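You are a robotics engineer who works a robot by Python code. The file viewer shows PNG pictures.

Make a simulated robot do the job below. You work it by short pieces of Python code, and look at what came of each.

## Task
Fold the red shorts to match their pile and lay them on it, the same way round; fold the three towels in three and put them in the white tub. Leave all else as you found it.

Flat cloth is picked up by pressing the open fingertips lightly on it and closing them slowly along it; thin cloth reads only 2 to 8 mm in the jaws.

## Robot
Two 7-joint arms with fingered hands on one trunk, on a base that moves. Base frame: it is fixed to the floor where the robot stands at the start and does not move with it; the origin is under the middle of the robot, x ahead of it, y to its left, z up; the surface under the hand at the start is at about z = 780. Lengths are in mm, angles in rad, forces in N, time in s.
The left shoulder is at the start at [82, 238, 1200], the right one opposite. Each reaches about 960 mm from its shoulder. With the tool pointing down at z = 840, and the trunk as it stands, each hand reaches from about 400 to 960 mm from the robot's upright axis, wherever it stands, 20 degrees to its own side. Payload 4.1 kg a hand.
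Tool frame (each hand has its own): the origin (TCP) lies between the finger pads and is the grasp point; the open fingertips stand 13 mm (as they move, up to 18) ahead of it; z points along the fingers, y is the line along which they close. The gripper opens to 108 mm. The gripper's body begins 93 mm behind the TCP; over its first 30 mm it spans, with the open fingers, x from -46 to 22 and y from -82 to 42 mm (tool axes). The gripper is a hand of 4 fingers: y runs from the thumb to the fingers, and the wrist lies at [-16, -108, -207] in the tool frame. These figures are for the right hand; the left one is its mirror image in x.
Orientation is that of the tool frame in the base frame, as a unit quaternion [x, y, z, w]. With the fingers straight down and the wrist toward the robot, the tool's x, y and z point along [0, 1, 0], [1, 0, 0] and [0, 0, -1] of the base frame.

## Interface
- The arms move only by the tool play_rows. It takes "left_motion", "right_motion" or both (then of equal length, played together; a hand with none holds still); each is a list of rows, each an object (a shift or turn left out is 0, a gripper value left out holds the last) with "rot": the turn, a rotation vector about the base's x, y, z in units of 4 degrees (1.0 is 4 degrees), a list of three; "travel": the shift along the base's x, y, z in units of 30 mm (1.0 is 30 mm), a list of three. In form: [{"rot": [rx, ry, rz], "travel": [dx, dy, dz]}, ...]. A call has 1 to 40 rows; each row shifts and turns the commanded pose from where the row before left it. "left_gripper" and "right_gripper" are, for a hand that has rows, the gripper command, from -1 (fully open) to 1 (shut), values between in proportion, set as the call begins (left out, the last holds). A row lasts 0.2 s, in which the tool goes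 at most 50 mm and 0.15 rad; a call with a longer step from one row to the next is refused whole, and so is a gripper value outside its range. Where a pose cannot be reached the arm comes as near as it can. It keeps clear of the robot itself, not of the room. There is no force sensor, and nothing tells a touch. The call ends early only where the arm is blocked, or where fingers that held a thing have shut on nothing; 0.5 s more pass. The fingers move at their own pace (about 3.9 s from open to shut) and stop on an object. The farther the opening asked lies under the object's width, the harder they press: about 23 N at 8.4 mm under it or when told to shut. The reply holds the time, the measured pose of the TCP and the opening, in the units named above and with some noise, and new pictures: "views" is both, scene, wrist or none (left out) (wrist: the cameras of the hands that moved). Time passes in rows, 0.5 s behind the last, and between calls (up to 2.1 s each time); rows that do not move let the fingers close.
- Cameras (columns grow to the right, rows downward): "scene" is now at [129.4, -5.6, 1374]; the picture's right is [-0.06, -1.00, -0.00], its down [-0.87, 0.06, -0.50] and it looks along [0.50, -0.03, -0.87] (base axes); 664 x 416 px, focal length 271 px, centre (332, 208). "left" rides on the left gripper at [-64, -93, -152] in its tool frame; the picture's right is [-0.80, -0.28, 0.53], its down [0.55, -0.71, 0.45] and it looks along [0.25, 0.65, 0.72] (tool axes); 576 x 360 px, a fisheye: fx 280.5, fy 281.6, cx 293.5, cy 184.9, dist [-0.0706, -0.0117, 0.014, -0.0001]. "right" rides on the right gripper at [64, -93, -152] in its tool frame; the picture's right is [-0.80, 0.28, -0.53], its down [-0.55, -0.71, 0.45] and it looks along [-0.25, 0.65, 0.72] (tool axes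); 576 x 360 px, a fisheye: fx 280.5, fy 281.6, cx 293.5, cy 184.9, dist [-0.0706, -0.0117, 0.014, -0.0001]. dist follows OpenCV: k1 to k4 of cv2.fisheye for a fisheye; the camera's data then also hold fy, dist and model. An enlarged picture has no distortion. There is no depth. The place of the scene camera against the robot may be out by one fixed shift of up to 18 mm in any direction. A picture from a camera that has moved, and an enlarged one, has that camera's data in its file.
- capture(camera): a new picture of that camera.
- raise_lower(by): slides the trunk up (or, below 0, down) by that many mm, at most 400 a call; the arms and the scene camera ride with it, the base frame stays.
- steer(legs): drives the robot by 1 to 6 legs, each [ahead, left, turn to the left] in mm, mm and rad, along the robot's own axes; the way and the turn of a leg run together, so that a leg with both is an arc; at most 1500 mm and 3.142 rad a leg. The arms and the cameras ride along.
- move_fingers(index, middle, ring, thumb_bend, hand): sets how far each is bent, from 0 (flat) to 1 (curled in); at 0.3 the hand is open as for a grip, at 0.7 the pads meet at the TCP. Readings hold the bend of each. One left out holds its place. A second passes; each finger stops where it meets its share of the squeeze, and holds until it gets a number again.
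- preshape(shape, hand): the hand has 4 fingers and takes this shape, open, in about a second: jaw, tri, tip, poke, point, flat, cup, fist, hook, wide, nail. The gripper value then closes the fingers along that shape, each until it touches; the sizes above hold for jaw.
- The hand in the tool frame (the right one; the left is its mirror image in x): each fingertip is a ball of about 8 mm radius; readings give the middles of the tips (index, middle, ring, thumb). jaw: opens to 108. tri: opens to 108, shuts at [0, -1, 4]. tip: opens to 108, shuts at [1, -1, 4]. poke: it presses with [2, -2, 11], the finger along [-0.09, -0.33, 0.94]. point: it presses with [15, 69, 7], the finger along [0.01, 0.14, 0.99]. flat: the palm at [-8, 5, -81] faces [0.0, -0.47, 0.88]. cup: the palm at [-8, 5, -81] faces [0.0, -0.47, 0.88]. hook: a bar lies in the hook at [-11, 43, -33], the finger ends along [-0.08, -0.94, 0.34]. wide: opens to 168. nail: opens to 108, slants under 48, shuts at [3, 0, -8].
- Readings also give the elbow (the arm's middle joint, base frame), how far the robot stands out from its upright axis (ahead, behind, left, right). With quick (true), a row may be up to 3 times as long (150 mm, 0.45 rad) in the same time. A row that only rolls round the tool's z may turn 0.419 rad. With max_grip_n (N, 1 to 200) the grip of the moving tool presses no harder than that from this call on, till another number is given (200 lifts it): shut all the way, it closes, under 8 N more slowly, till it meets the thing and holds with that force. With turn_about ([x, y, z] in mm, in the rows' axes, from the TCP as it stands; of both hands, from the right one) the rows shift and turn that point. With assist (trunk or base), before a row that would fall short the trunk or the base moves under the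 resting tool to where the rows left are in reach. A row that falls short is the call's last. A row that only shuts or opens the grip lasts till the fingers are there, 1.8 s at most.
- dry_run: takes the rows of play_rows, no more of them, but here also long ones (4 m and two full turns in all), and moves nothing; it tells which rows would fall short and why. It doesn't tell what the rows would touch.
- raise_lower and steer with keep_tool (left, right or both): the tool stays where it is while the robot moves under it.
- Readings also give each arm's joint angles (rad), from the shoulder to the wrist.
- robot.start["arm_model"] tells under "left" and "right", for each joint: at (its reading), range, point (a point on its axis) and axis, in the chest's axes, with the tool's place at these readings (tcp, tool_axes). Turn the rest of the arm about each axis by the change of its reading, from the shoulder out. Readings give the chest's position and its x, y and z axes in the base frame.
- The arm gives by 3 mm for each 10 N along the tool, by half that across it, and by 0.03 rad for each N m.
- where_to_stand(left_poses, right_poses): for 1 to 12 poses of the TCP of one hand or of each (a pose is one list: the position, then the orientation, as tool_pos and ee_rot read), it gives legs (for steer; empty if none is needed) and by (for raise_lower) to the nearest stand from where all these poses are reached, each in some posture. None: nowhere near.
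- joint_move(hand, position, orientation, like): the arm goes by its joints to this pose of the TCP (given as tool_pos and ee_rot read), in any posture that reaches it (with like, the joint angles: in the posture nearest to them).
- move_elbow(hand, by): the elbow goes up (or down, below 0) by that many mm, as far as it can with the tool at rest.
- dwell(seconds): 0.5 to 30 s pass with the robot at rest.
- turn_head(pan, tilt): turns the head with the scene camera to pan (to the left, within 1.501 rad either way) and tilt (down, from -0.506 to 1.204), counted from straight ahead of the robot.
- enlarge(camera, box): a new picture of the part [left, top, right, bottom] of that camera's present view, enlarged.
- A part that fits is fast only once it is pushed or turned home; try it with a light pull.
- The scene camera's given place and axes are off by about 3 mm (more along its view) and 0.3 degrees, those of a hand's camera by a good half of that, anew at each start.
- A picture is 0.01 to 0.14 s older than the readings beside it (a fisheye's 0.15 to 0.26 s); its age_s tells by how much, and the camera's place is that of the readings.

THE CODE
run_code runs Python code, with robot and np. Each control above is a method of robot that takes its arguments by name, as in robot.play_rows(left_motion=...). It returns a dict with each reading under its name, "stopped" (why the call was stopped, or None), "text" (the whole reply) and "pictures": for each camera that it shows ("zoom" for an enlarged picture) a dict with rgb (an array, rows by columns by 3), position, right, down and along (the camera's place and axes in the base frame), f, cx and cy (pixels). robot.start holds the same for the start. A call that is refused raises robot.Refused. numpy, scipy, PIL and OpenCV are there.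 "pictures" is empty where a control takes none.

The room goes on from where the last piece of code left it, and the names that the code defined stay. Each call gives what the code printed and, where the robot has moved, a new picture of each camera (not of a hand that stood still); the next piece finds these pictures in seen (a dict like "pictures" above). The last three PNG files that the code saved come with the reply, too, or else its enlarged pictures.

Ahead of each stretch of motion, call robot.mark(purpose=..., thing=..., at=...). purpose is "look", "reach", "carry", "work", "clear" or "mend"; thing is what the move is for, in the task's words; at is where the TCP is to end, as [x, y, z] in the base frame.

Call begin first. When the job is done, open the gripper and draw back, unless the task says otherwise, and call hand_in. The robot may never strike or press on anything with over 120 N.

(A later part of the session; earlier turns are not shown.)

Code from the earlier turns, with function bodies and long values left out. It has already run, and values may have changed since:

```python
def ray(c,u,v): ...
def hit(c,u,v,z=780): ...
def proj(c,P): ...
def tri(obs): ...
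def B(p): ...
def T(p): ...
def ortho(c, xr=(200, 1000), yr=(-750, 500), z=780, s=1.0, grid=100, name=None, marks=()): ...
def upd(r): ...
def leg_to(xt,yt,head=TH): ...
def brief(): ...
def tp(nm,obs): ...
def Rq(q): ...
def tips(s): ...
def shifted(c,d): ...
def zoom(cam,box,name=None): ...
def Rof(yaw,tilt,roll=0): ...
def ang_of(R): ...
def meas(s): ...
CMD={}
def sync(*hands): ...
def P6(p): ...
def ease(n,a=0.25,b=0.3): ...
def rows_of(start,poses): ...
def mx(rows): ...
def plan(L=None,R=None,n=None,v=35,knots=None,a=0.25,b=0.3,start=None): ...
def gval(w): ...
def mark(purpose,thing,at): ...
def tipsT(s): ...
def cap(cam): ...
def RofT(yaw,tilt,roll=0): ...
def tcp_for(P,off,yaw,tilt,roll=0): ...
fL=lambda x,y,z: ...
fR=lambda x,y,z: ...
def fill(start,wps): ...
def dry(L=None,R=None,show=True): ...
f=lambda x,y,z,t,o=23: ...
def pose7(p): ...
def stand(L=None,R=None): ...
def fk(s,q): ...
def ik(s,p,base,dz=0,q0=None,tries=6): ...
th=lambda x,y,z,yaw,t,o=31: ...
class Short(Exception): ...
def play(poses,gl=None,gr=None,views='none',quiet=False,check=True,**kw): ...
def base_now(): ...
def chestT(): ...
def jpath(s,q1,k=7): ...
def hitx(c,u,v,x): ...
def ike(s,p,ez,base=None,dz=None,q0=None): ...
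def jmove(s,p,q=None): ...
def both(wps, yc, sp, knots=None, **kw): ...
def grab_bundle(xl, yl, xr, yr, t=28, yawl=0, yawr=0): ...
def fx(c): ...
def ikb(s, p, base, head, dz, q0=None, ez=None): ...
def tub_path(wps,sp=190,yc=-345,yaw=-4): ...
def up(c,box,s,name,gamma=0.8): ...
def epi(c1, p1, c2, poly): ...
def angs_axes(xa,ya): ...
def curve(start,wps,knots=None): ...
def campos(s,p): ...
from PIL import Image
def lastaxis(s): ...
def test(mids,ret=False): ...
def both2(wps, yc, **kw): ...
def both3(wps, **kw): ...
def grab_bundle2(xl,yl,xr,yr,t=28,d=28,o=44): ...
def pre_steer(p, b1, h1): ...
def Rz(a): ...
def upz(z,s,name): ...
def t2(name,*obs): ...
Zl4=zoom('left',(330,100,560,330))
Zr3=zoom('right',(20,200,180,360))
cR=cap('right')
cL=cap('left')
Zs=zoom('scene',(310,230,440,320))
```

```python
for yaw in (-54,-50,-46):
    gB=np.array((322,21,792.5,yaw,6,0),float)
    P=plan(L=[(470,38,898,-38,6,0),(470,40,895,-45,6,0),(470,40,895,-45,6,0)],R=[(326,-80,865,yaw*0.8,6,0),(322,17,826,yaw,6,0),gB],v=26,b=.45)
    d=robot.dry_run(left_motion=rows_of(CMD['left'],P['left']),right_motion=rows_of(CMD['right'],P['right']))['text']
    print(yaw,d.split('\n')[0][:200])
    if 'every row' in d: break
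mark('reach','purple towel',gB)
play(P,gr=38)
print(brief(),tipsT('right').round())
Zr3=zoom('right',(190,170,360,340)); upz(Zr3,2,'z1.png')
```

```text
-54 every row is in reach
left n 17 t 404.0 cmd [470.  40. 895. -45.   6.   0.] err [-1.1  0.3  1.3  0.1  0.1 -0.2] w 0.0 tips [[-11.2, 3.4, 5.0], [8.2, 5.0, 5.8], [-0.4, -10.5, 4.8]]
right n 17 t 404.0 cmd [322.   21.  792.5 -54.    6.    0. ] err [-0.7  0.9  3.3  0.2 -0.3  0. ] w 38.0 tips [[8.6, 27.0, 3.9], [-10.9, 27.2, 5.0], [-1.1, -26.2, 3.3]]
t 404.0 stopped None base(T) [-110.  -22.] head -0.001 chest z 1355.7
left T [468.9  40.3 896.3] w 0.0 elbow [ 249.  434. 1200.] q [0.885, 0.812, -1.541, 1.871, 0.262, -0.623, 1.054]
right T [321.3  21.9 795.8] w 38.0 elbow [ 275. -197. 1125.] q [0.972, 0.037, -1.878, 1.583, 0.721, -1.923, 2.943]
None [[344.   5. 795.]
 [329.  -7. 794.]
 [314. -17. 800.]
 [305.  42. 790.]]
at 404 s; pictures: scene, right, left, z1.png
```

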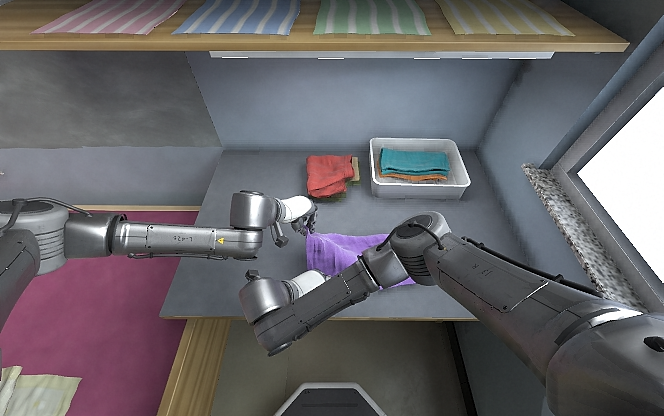

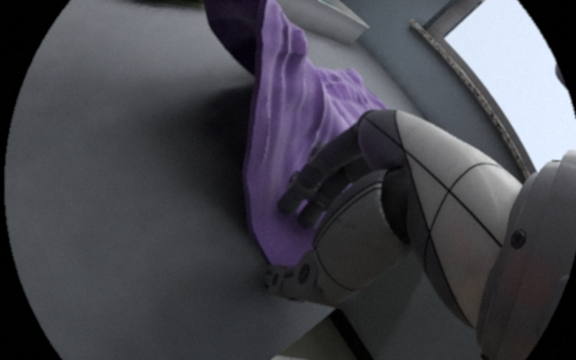

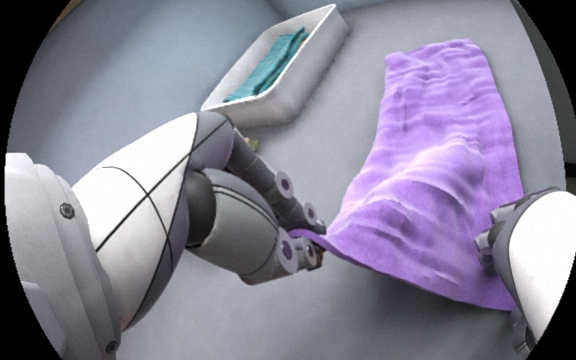

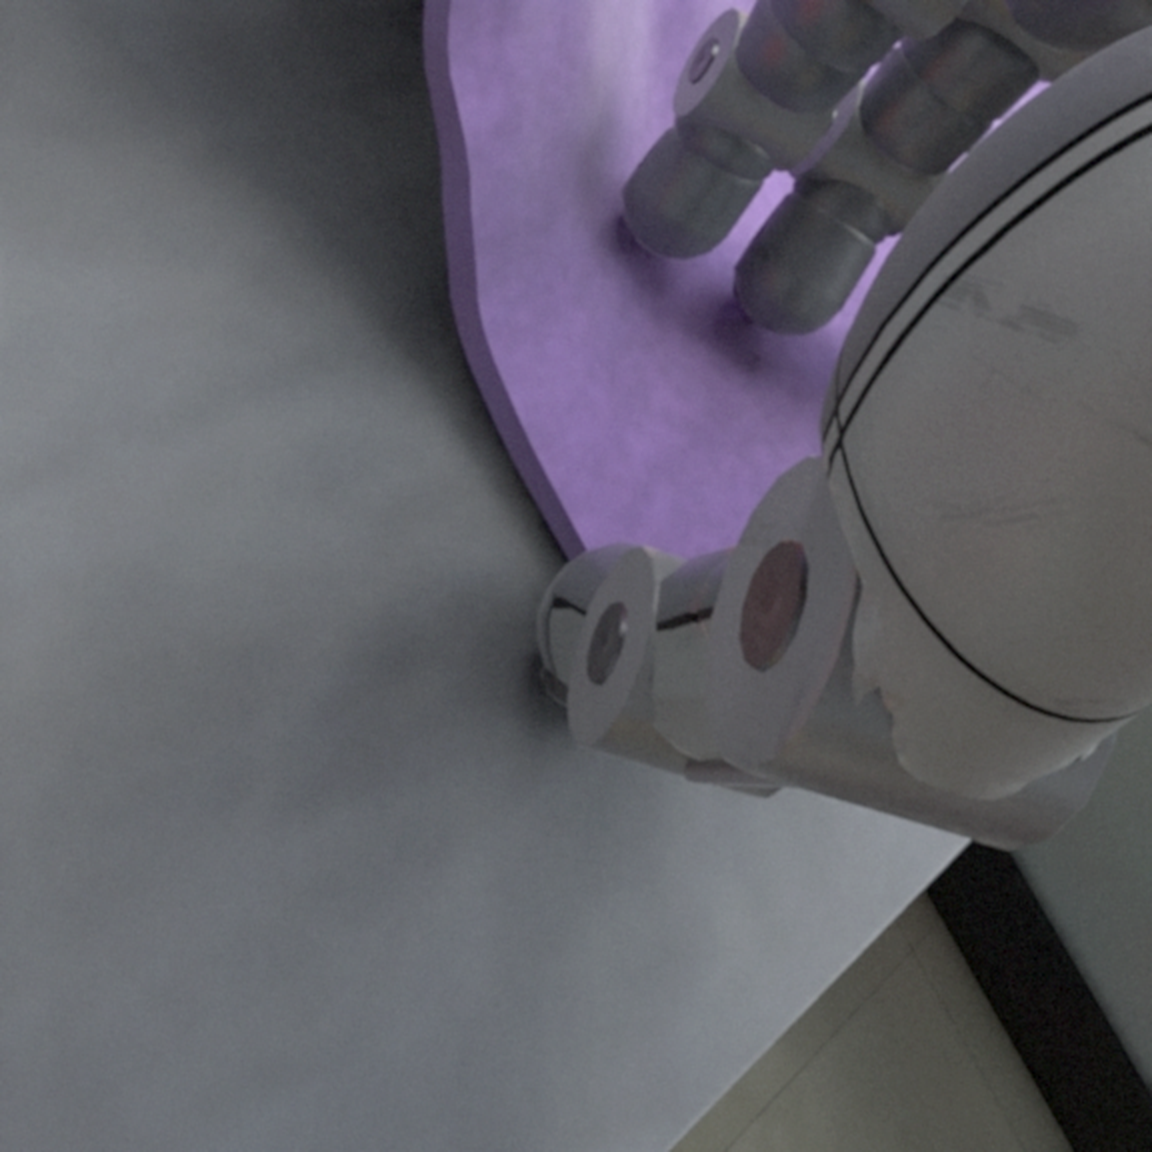

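```python
play({'right':np.array([gB]*8)},gr=0)
Zr3=zoom('right',(190,170,360,340)); upz(Zr3,2,'z1.png')
mark('work','purple towel',(540,-117,1235))
play(plan(L=[(472,48,915,-42,7,0)],R=[(325,8,840,-50,7,0)],v=16,b=0.15))
Zr4=zoom('right',(190,170,360,340)); upz(Zr4,2,'z2.png')
```

```text
right n 8 t 407.9 cmd [322.   21.  792.5 -54.    6.    0. ] err [-0.4  1.2  3.5  0.2 -0.  -0.1] w 0.0 tips [[7.0, -2.9, 2.1], [-7.2, 3.9, 5.0], [0.2, -12.2, 3.5]]
left n 4 t 409.2 cmd [472.  48. 915. -42.   7.   0.] err [-0.8  0.6  0.5  0.1  0.  -0.3] w 0.0 tips [[-11.2, 3.4, 5.0], [8.2, 5.0, 5.8], [-0.4, -10.5, 4.8]]
right n 4 t 409.2 cmd [325.   8. 840. -50.   7.  -0.] err [-0.2  0.   0.7 -0.1  0.1  0.1] w 0.0 tips [[7.0, -2.9, 2.1], [-7.2, 3.9, 5.0], [0.8, -11.1, 4.4]]
at 409 s; pictures: scene, right, left, z1.png, z2.png
```

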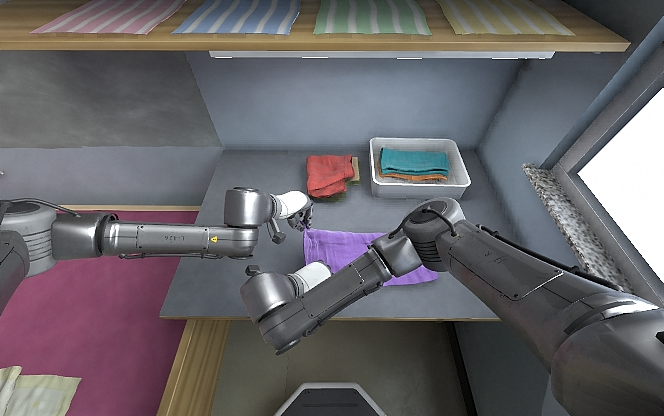

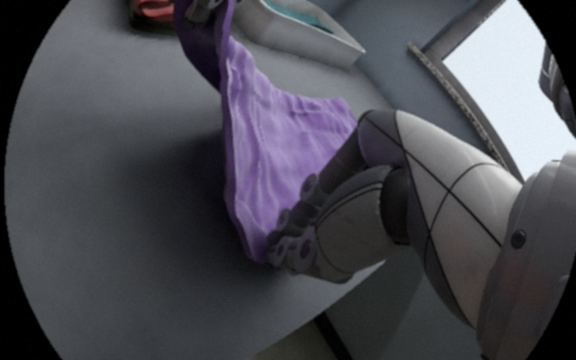

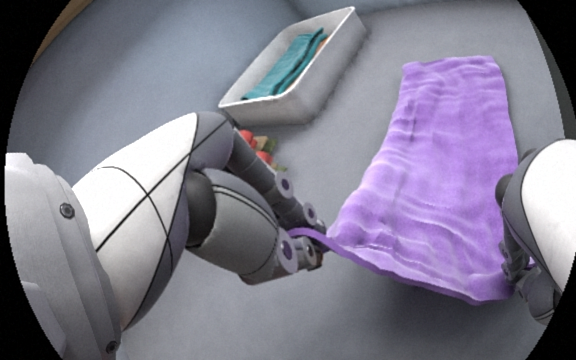

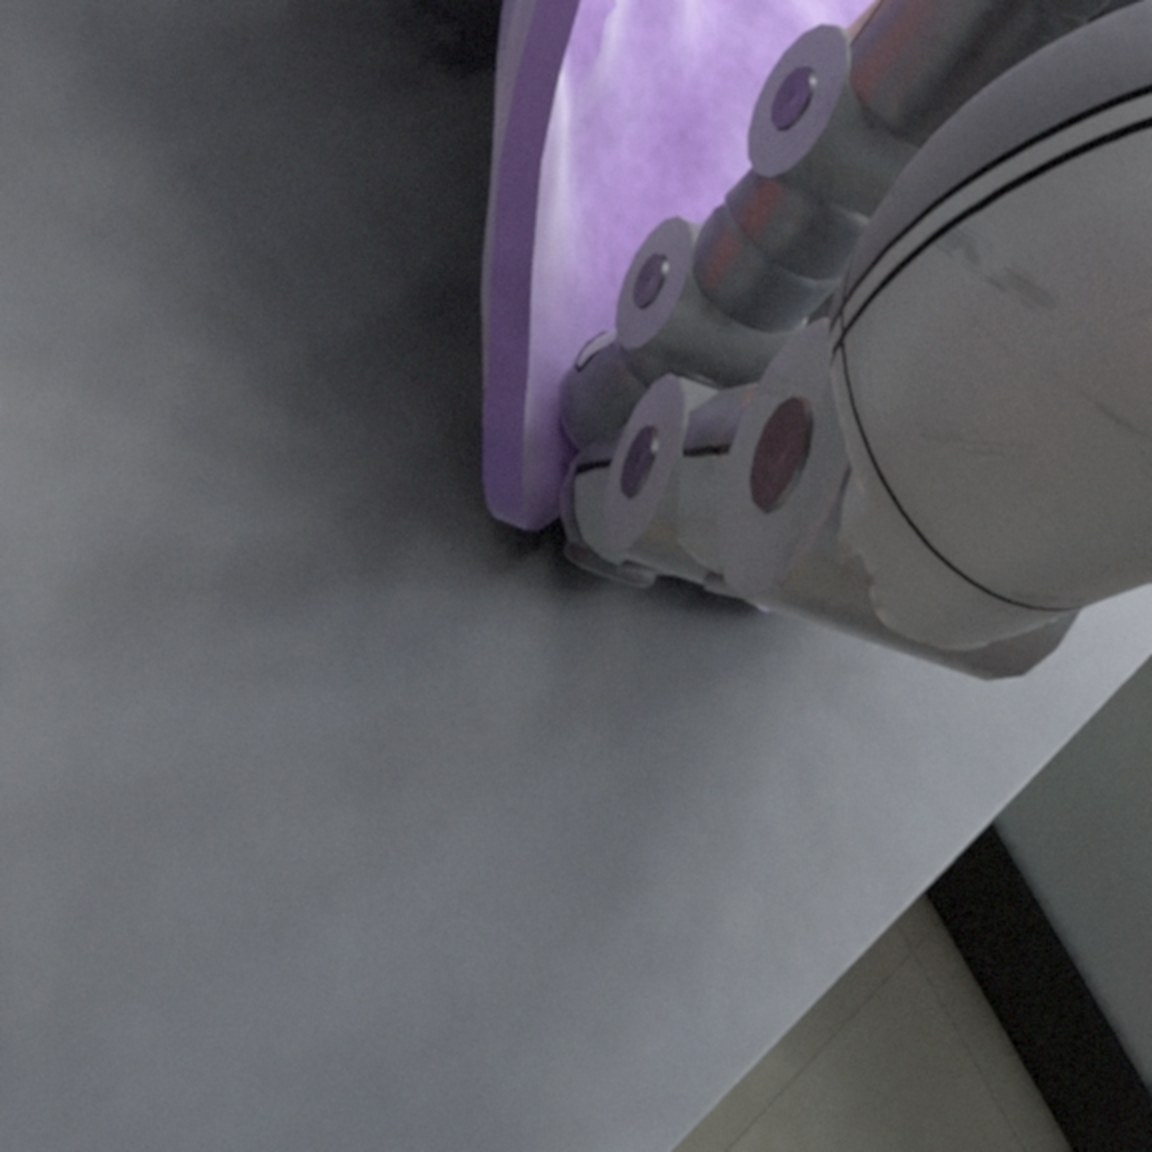

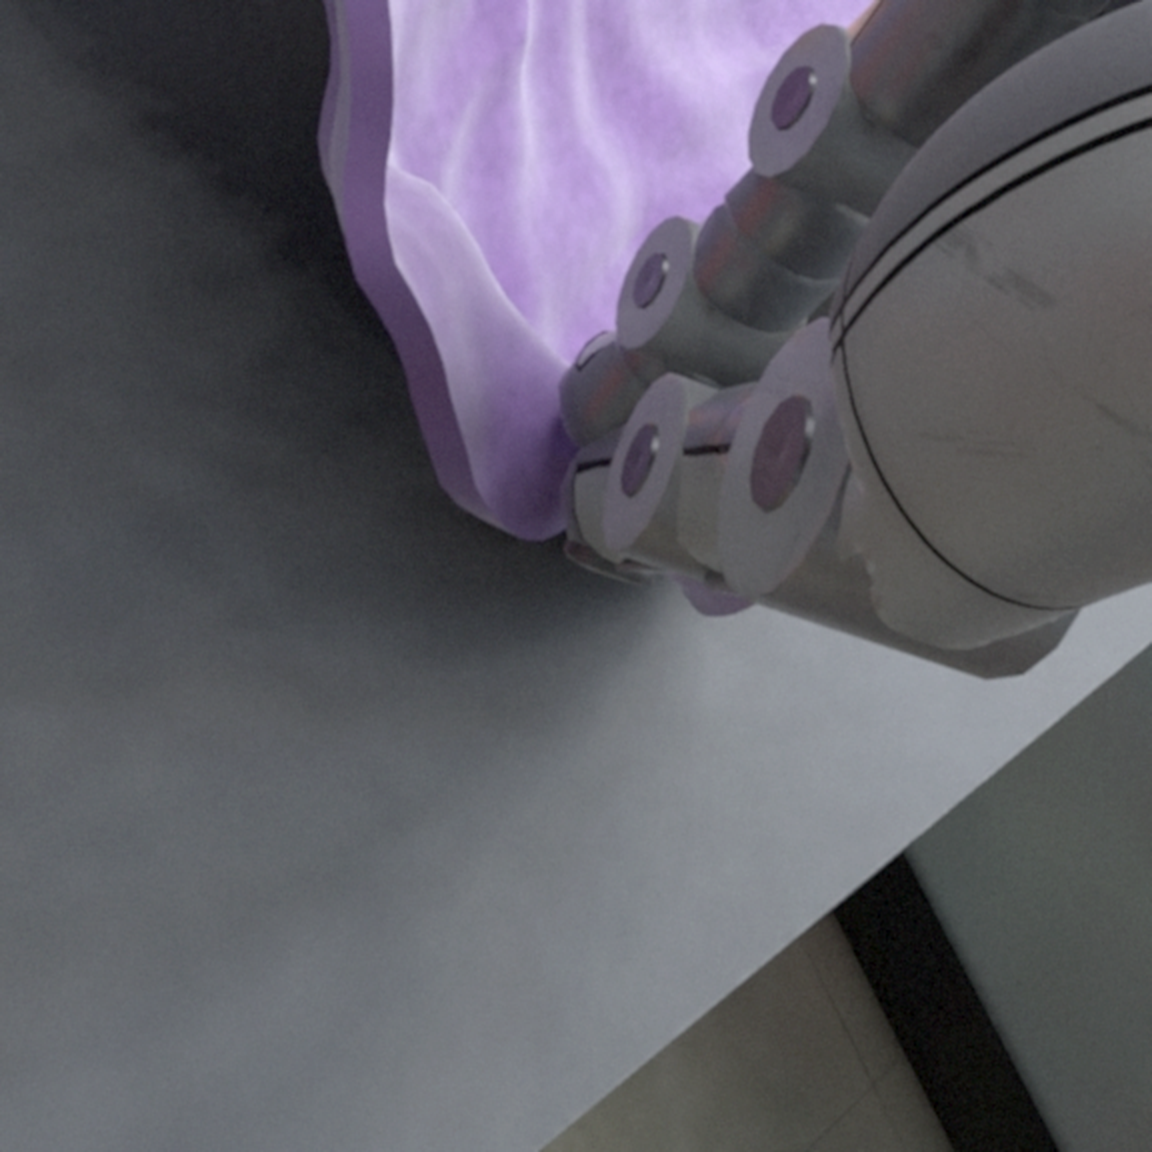

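```python
P=plan(L=[(485,68,990,-30,12,0),(510,80,1110,-12,22,0),(540,80,1235,0,30,0)],R=[(365,-50,945,-36,12,0),(450,-105,1095,-15,22,0),(540,-120,1235,0,30,0)],v=32,a=.15,b=.25)
print(np.linalg.norm(P['left'][:,:3]-P['right'][:,:3],axis=1).round())
aR=np.array([(578,-120,1198,0,30,0),(500,-120,1118,0,22,0),(400,-120,1018,0,6,0),(306,-120,924,0,-12,0),(365,-120,856,0,-37,0),(400,-120,810,0,-46,0)],float); aL=aR.copy(); aL[:,1]=80
print(robot.dry_run(left_motion=rows_of(CMD['left'],np.vstack([P['left'],aL])),right_motion=rows_of(CMD['right'],np.vstack([P['right'],aR])))['text'].split('\n')[0])
play(P)
print(brief())
c=cap('scene'); cR=cap('right'); cL=cap('left')
zs=zoom('scene',(255,90,405,230)); upz(zs,2,'z1.png')
zl=zoom('left',(440,30,570,160)); upz(zl,1.5,'z2.png')
zr=zoom('right',(30,60,160,190)); upz(zr,1.5,'z3.png')
```

```text
[169. 169. 171. 173. 176. 179. 183. 187. 191. 194. 196. 197. 197. 198. 199. 200. 200. 200. 200.]
every row is in reach
left n 19 t 414.0 cmd [ 540.   80. 1235.   -0.   30.    0.] err [-0.7 -0.4  0.6  0.2  0.1 -0.2] w 0.0 tips [[-11.2, 3.4, 5.0], [8.2, 5.0, 5.8], [-1.3, -10.8, 4.4]]
right n 19 t 414.0 cmd [ 540. -120. 1235.    0.   30.   -0.] err [ 0.5 -0.3  0.3 -0.1  0.1 -0.1] w 0.0 tips [[6.8, -3.5, 3.0], [-7.4, 4.2, 6.0], [0.8, -11.1, 3.8]]
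t 414.0 stopped None base(T) [-110.  -22.] head -0.001 chest z 1355.3
left T [ 539.3   79.6 1235.6] w 0.0 elbow [ 293.  422. 1283.] q [1.108, 0.845, -1.148, 2.286, 0.176, -1.637, 1.518]
right T [ 540.5 -120.3 1235.3] w 0.0 elbow [ 296. -438. 1514.] q [1.841, 0.972, -2.025, 2.316, 0.3, -1.367, 2.192]
None
at 415 s; pictures: scene, right, left, z1.png, z2.png, z3.png
```

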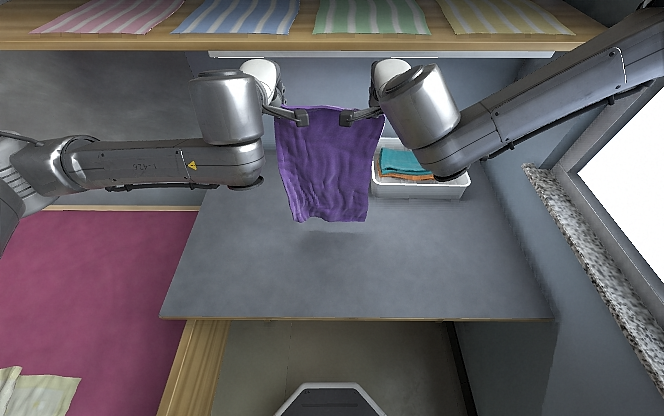

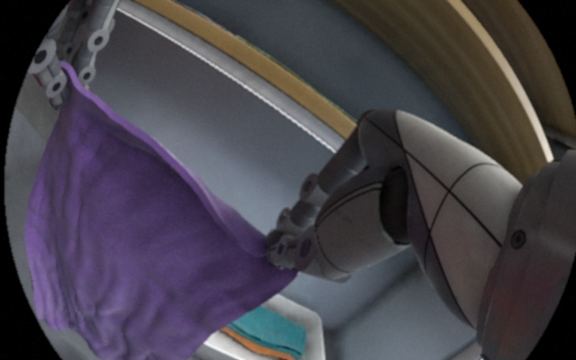

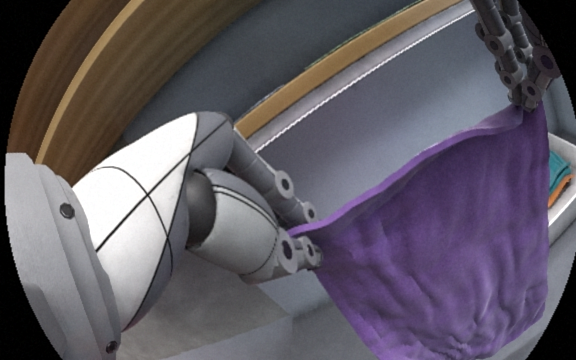

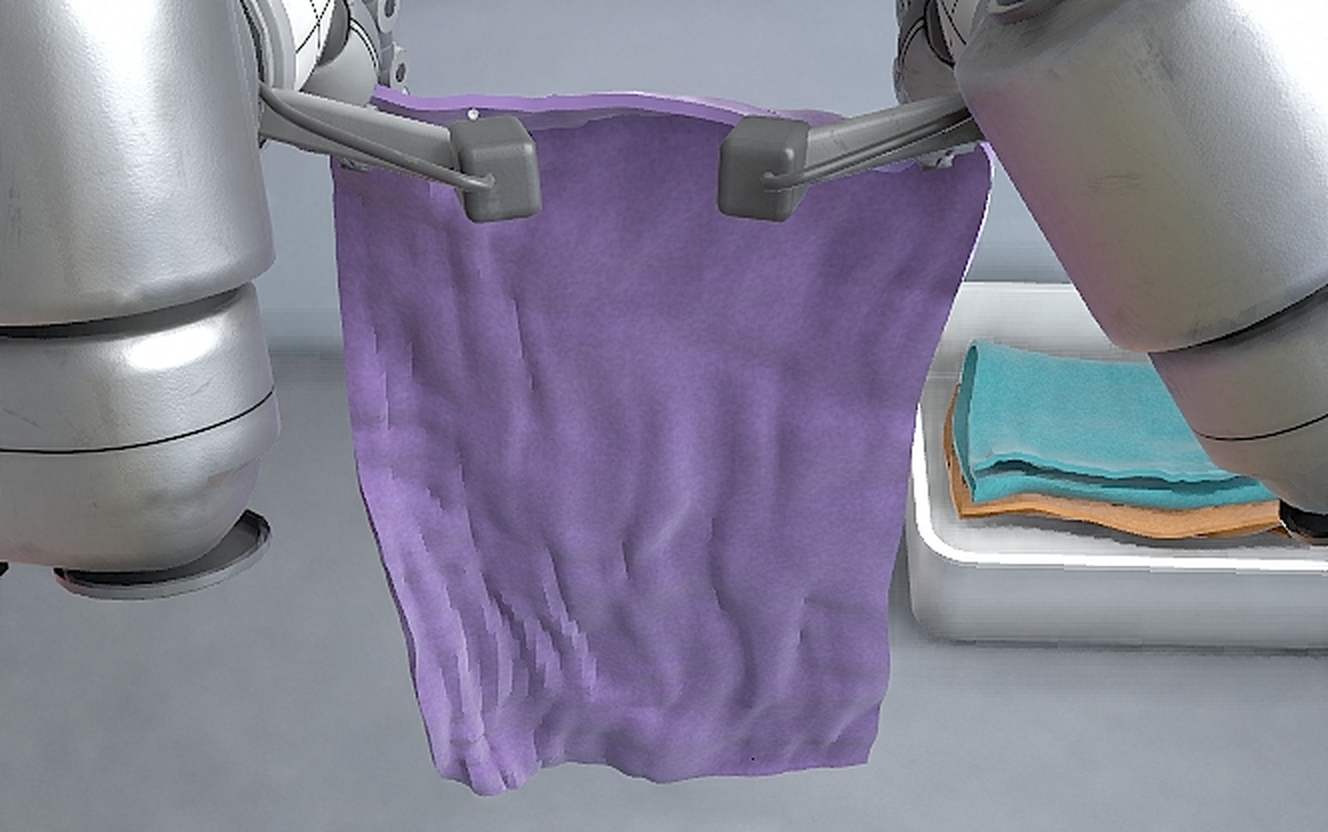

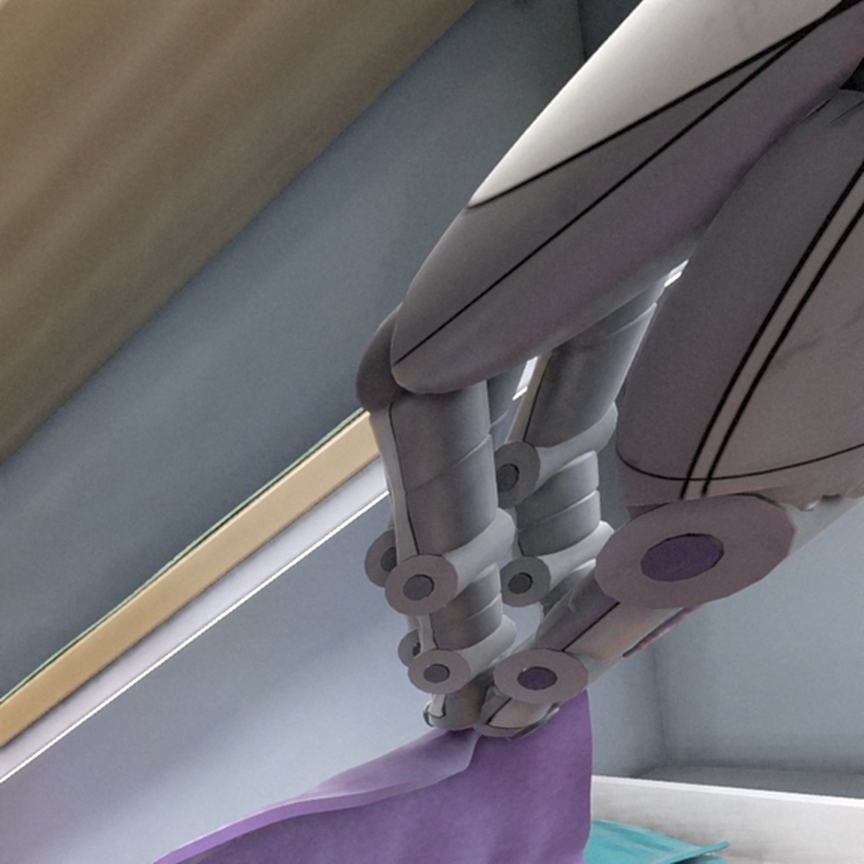

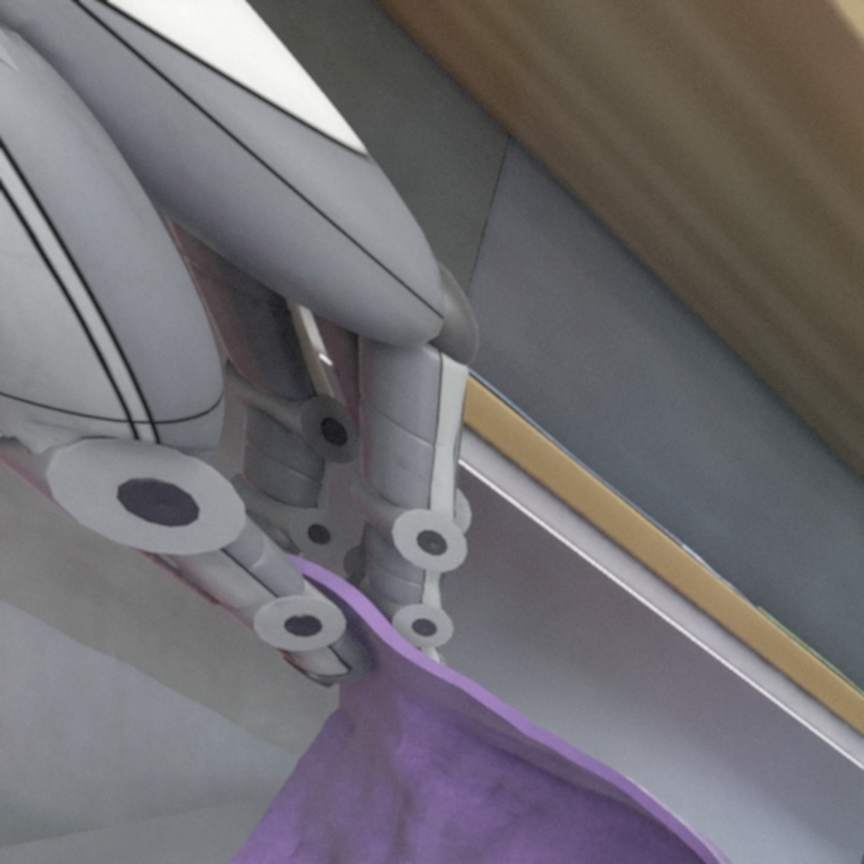

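```python
zs=zoom('scene',(280,175,380,238)); upz(zs,2,'z1.png')
zl=zoom('left',(370,230,570,360)); upz(zl,2,'z2.png')
zr=zoom('right',(20,230,220,360)); upz(zr,2,'z3.png')
```

```text
at 418 s; pictures: z1.png, z2.png, z3.png
```

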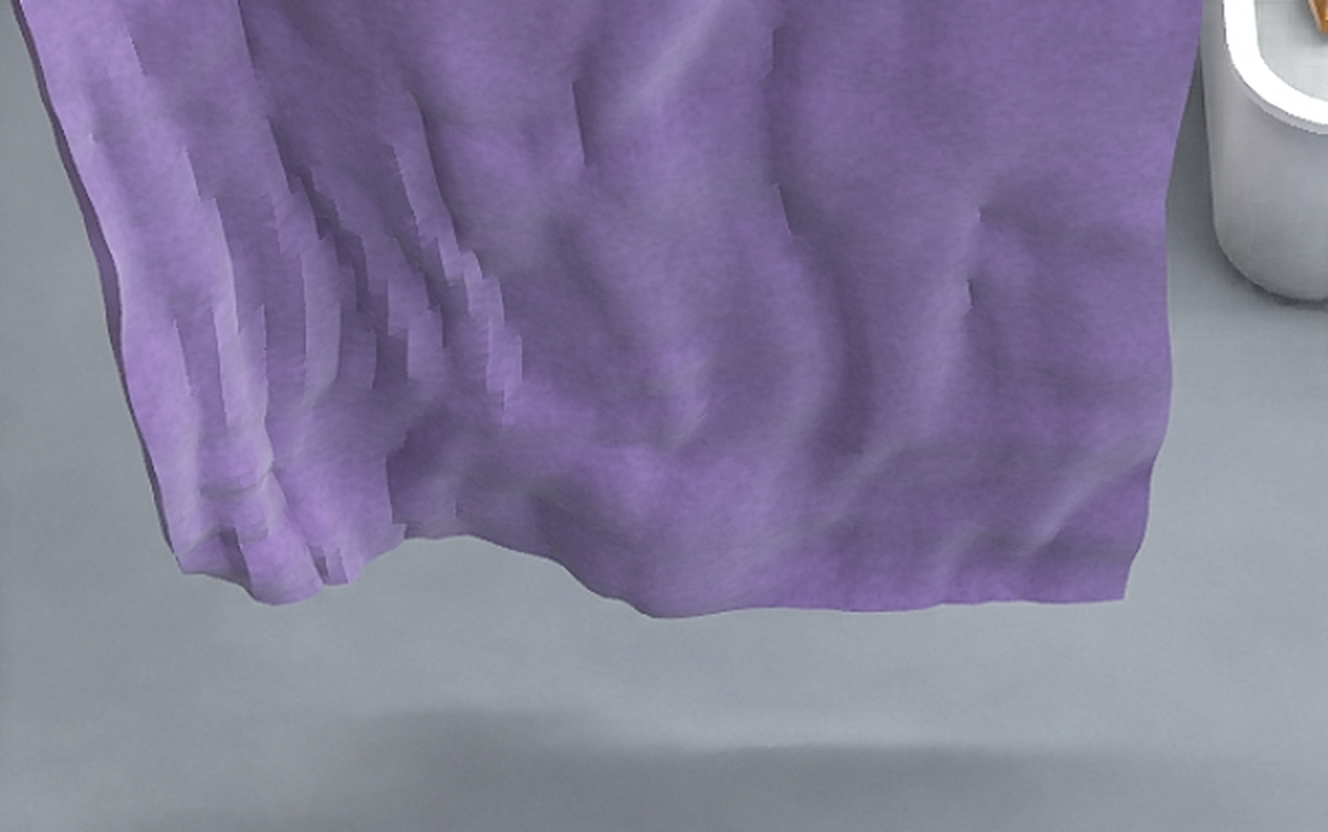

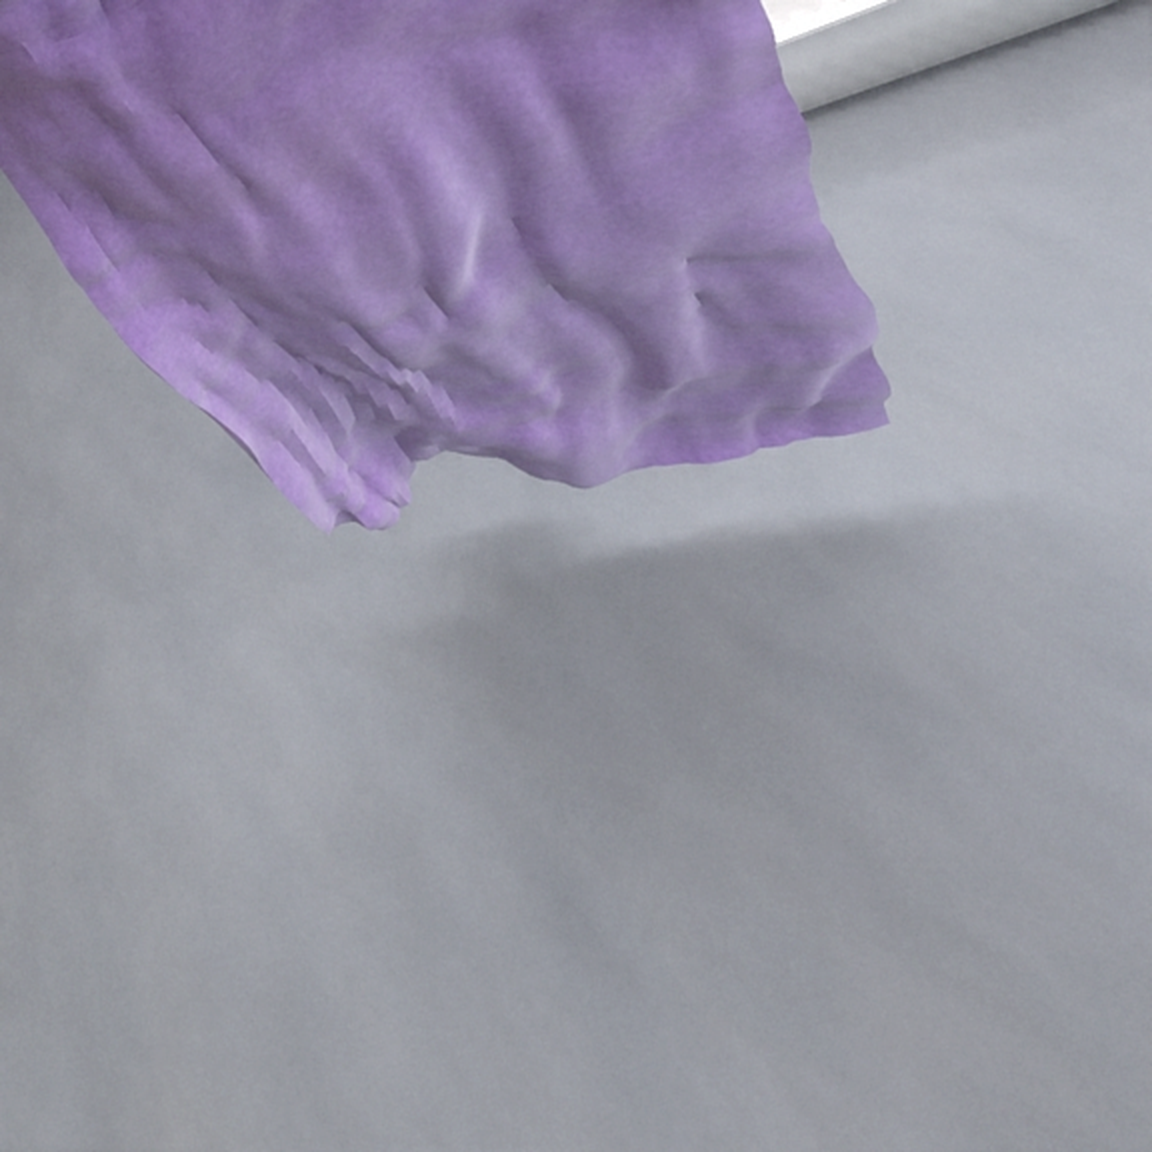

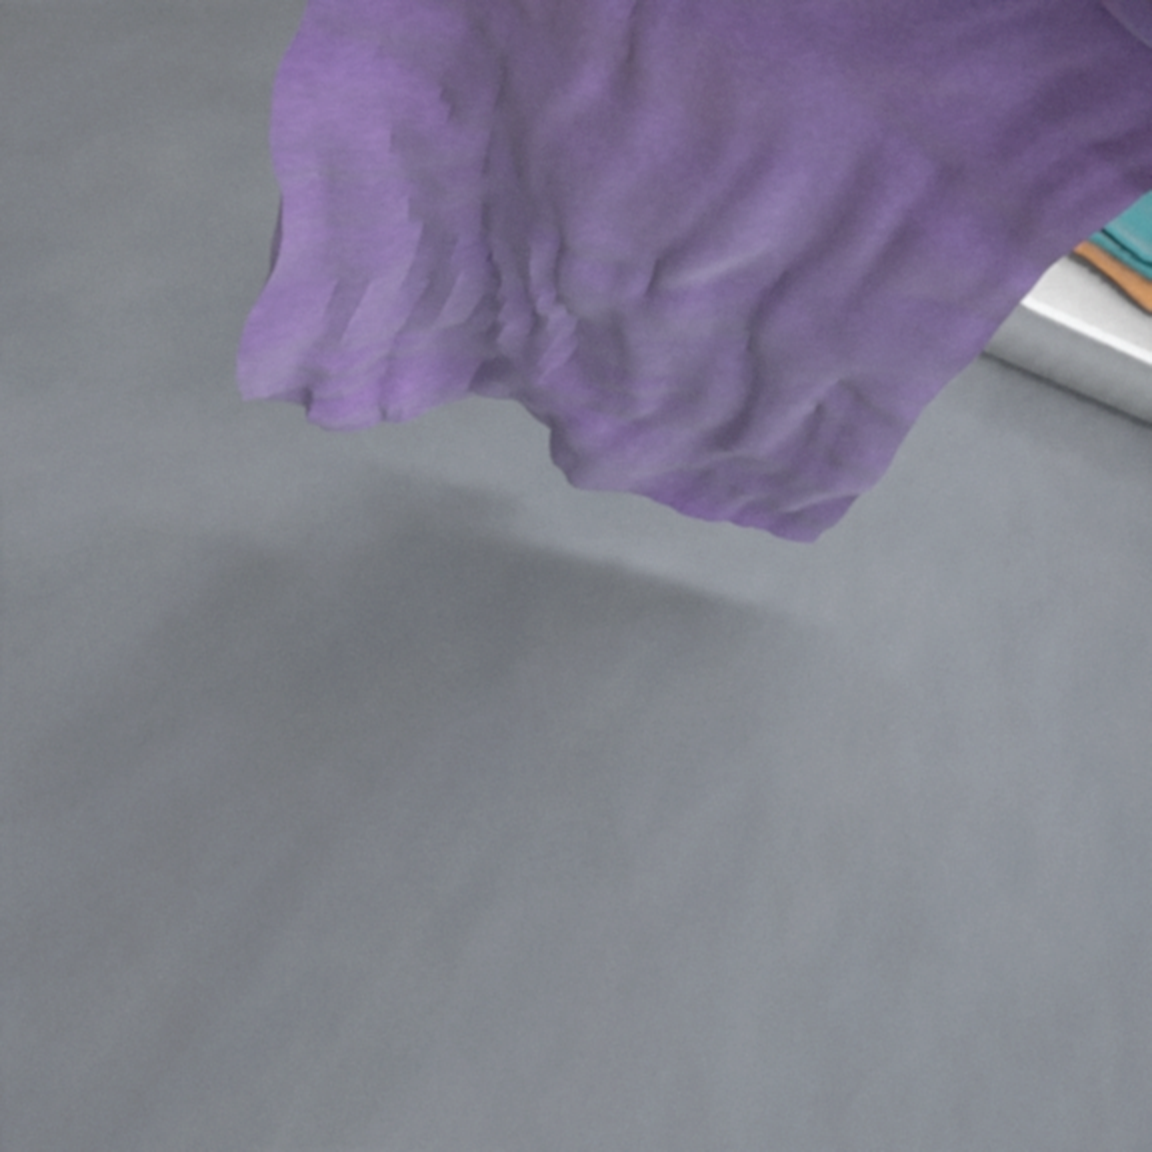

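```python
t2('BL',(zs,183,572),(zl,328,532),(zr,243,399))
t2('BR',(zs,1125,598),(zl,888,422),(zr,812,542))
t2('mid',(zs,655,617),(zl,585,488),(zr,575,487))
t2('wave',(zs,440,535),(zl,450,451),(zr,495,397))
```

```text
BL [532.1  90.8 867.7] [4.8 4.6 4.7]
BR [ 535.4 -133.6  848.1] [2.  4.9 3.9]
mid [540.3 -22.9 834.1] [0.4 0.8 0.8]
wave [554.8  25.9 852.5] [3.9 6.8 3.9]
at 418 s; pictures: none, as the robot has not moved
```

```python
mark('work','purple towel',(303,-122,985))
P=both3([(585,1195,30,201,-20,0,0),(583,1173,30,202,-20,0,-3),(548,1151,28,203,-20,0,-5),(480,1105,20,203,-20,0,-5),(390,1045,6,203,-20,0,-5),(303,983,-6,203,-20,0,-5)],v=24,a=.15,b=.2)
play(P)
print(brief())
c=cap('scene'); zs2=zoom('scene',(280,195,390,265)); upz(zs2,2,'z1.png')
cR=cap('right'); cL=cap('left')
o1=ortho(cR,(250,650),(-220,180),787,1.6,50,'o1.png')
o2=ortho(cL,(250,650),(-220,180),787,1.6,50,'o2.png')
```

```text
left n 26 t 424.3 cmd [303.   81.5 978.    0.   -6.    0. ] err [-0.9 -0.3  0.6  0.   0.2 -0.2] w 0.0 tips [[-11.2, 3.4, 5.0], [9.3, 3.8, 4.6], [0.0, -11.0, 5.4]]
right n 26 t 424.3 cmd [ 303.  -121.5  983.     0.    -6.    -0. ] err [ 0.7 -0.8  0.6  0.  -0.   0. ] w 0.0 tips [[7.0, -2.7, 1.5], [-6.5, 3.1, 4.7], [0.8, -11.1, 3.8]]
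t 424.3 stopped None base(T) [-110.  -22.] head -0.001 chest z 1354.3
left T [302.1  81.2 978.6] w 0.0 elbow [ 206.  432. 1139.] q [0.684, 0.756, -1.407, 2.503, 0.223, -1.801, 1.684]
right T [ 303.7 -122.3  983.6] w 0.0 elbow [ 353. -361. 1418.] q [1.655, 0.663, -2.388, 2.519, 0.316, -1.312, 2.609]
None
at 425 s; pictures: scene, right, left, z1.png, o1.png, o2.png
```

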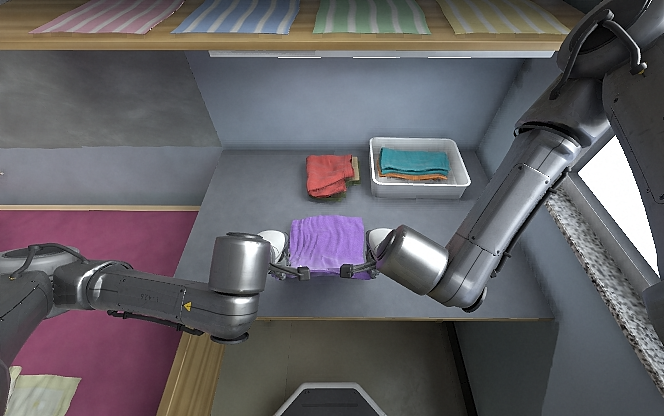

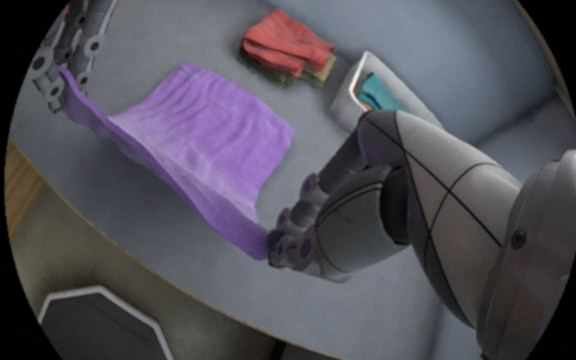

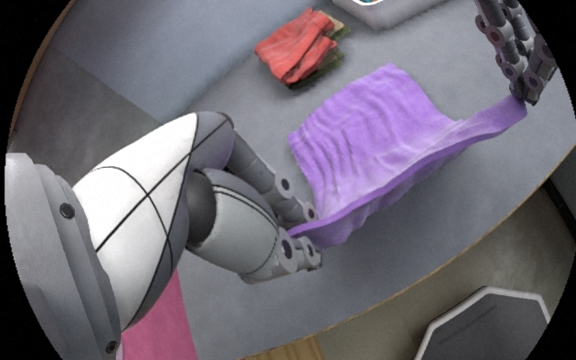

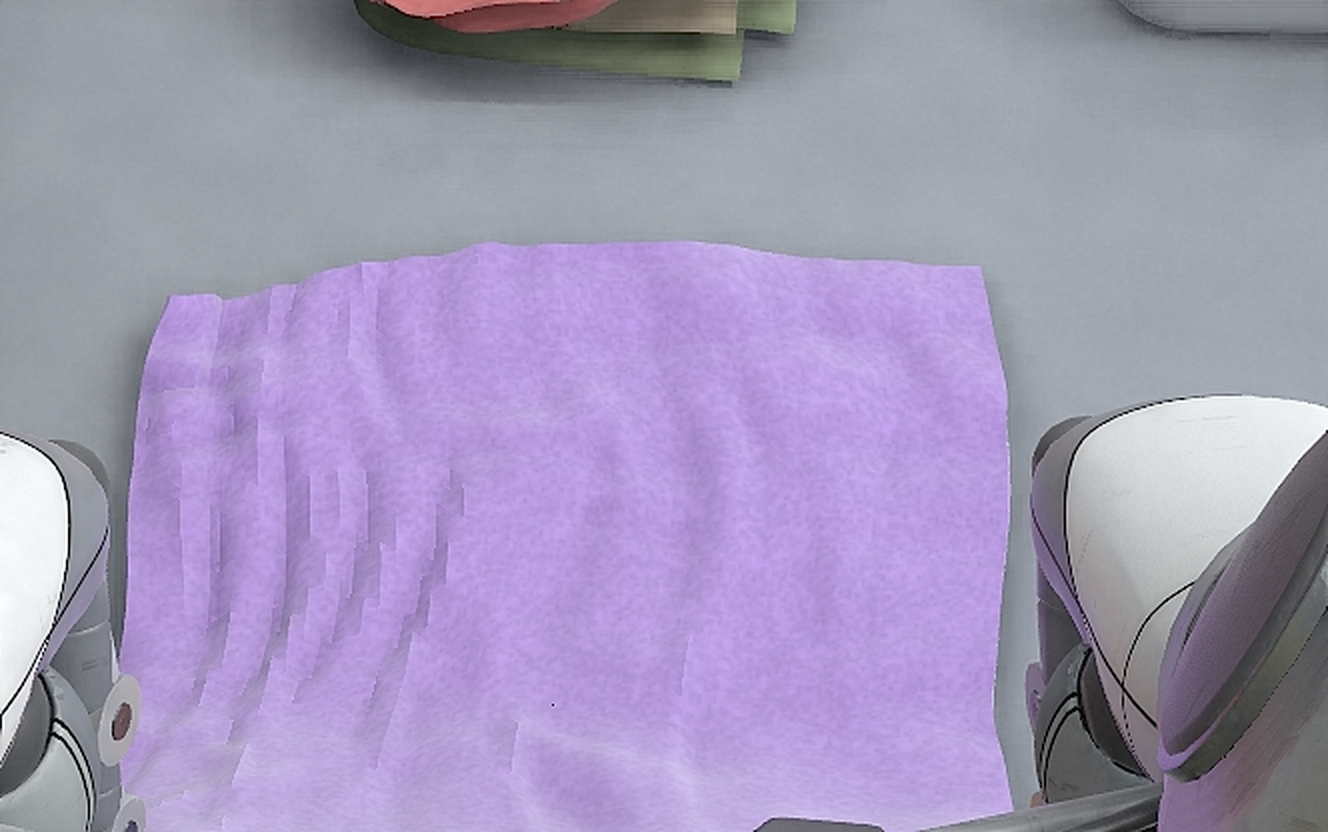

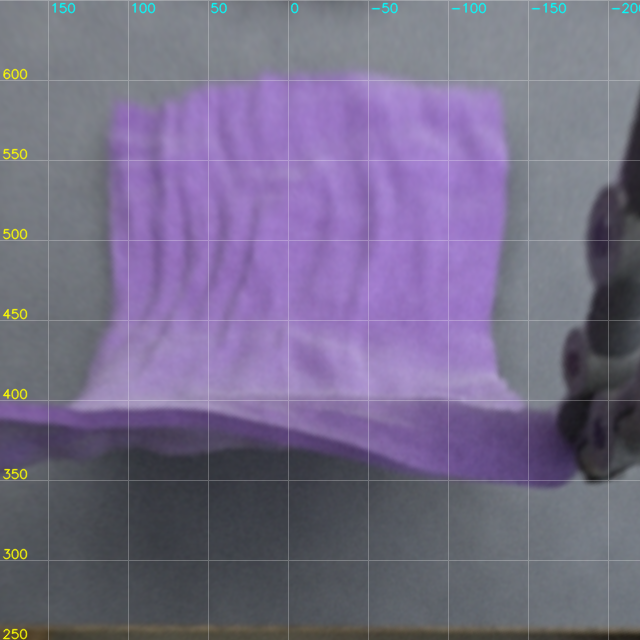

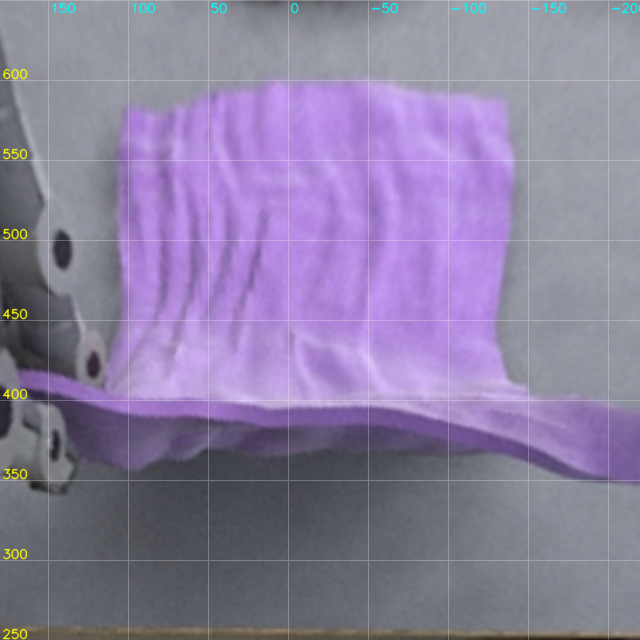

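```python
mark('work','purple towel',(436,-117,810))
P=both3([(292,950,-9,203,-19,0,-6),(302,916,-14,203,-18,0,-8),(338,888,-25,203,-17,-2,-8),(385,856,-37,204,-16,-5,-5),(436,810,-46,205,-15,-9,0)],v=19,a=.2,b=.25)
play(P)
print(brief())
c=cap('scene'); zs2=zoom('scene',(260,205,400,305)); upz(zs2,2,'z1.png')
cR=cap('right'); cL=cap('left')
o1=ortho(cR,(250,650),(-220,180),795,1.6,50,'o1.png')
o2=ortho(cL,(250,650),(-220,180),795,1.6,50,'o2.png')
```

```text
left n 17 t 428.5 cmd [427.   87.5 810.   -0.  -46.   -0. ] err [-0.7 -0.4  1.2 -0.1  0.1 -0.2] w 0.0 tips [[-11.1, 3.0, 5.3], [9.3, 3.8, 4.6], [0.0, -11.0, 5.4]]
right n 17 t 428.5 cmd [ 436.  -117.5  810.     0.   -46.     0. ] err [ 0.5  0.   0.7 -0.   0.2  0. ] w 0.0 tips [[7.0, -2.7, 1.5], [-6.5, 3.1, 4.7], [0.8, -11.1, 3.8]]
t 428.5 stopped None base(T) [-110.  -22.] head -0.001 chest z 1355.1
left T [426.3  87.1 811.2] w 0.0 elbow [ 269.  339. 1144.] q [0.845, 0.517, -1.257, 1.45, 1.127, -1.388, 1.061]
right T [ 436.5 -117.5  810.7] w 0.0 elbow [ 357. -312. 1290.] q [1.36, 0.454, -2.063, 1.417, 1.716, -0.785, 1.157]
None
at 428 s; pictures: scene, right, left, z1.png, o1.png, o2.png
```

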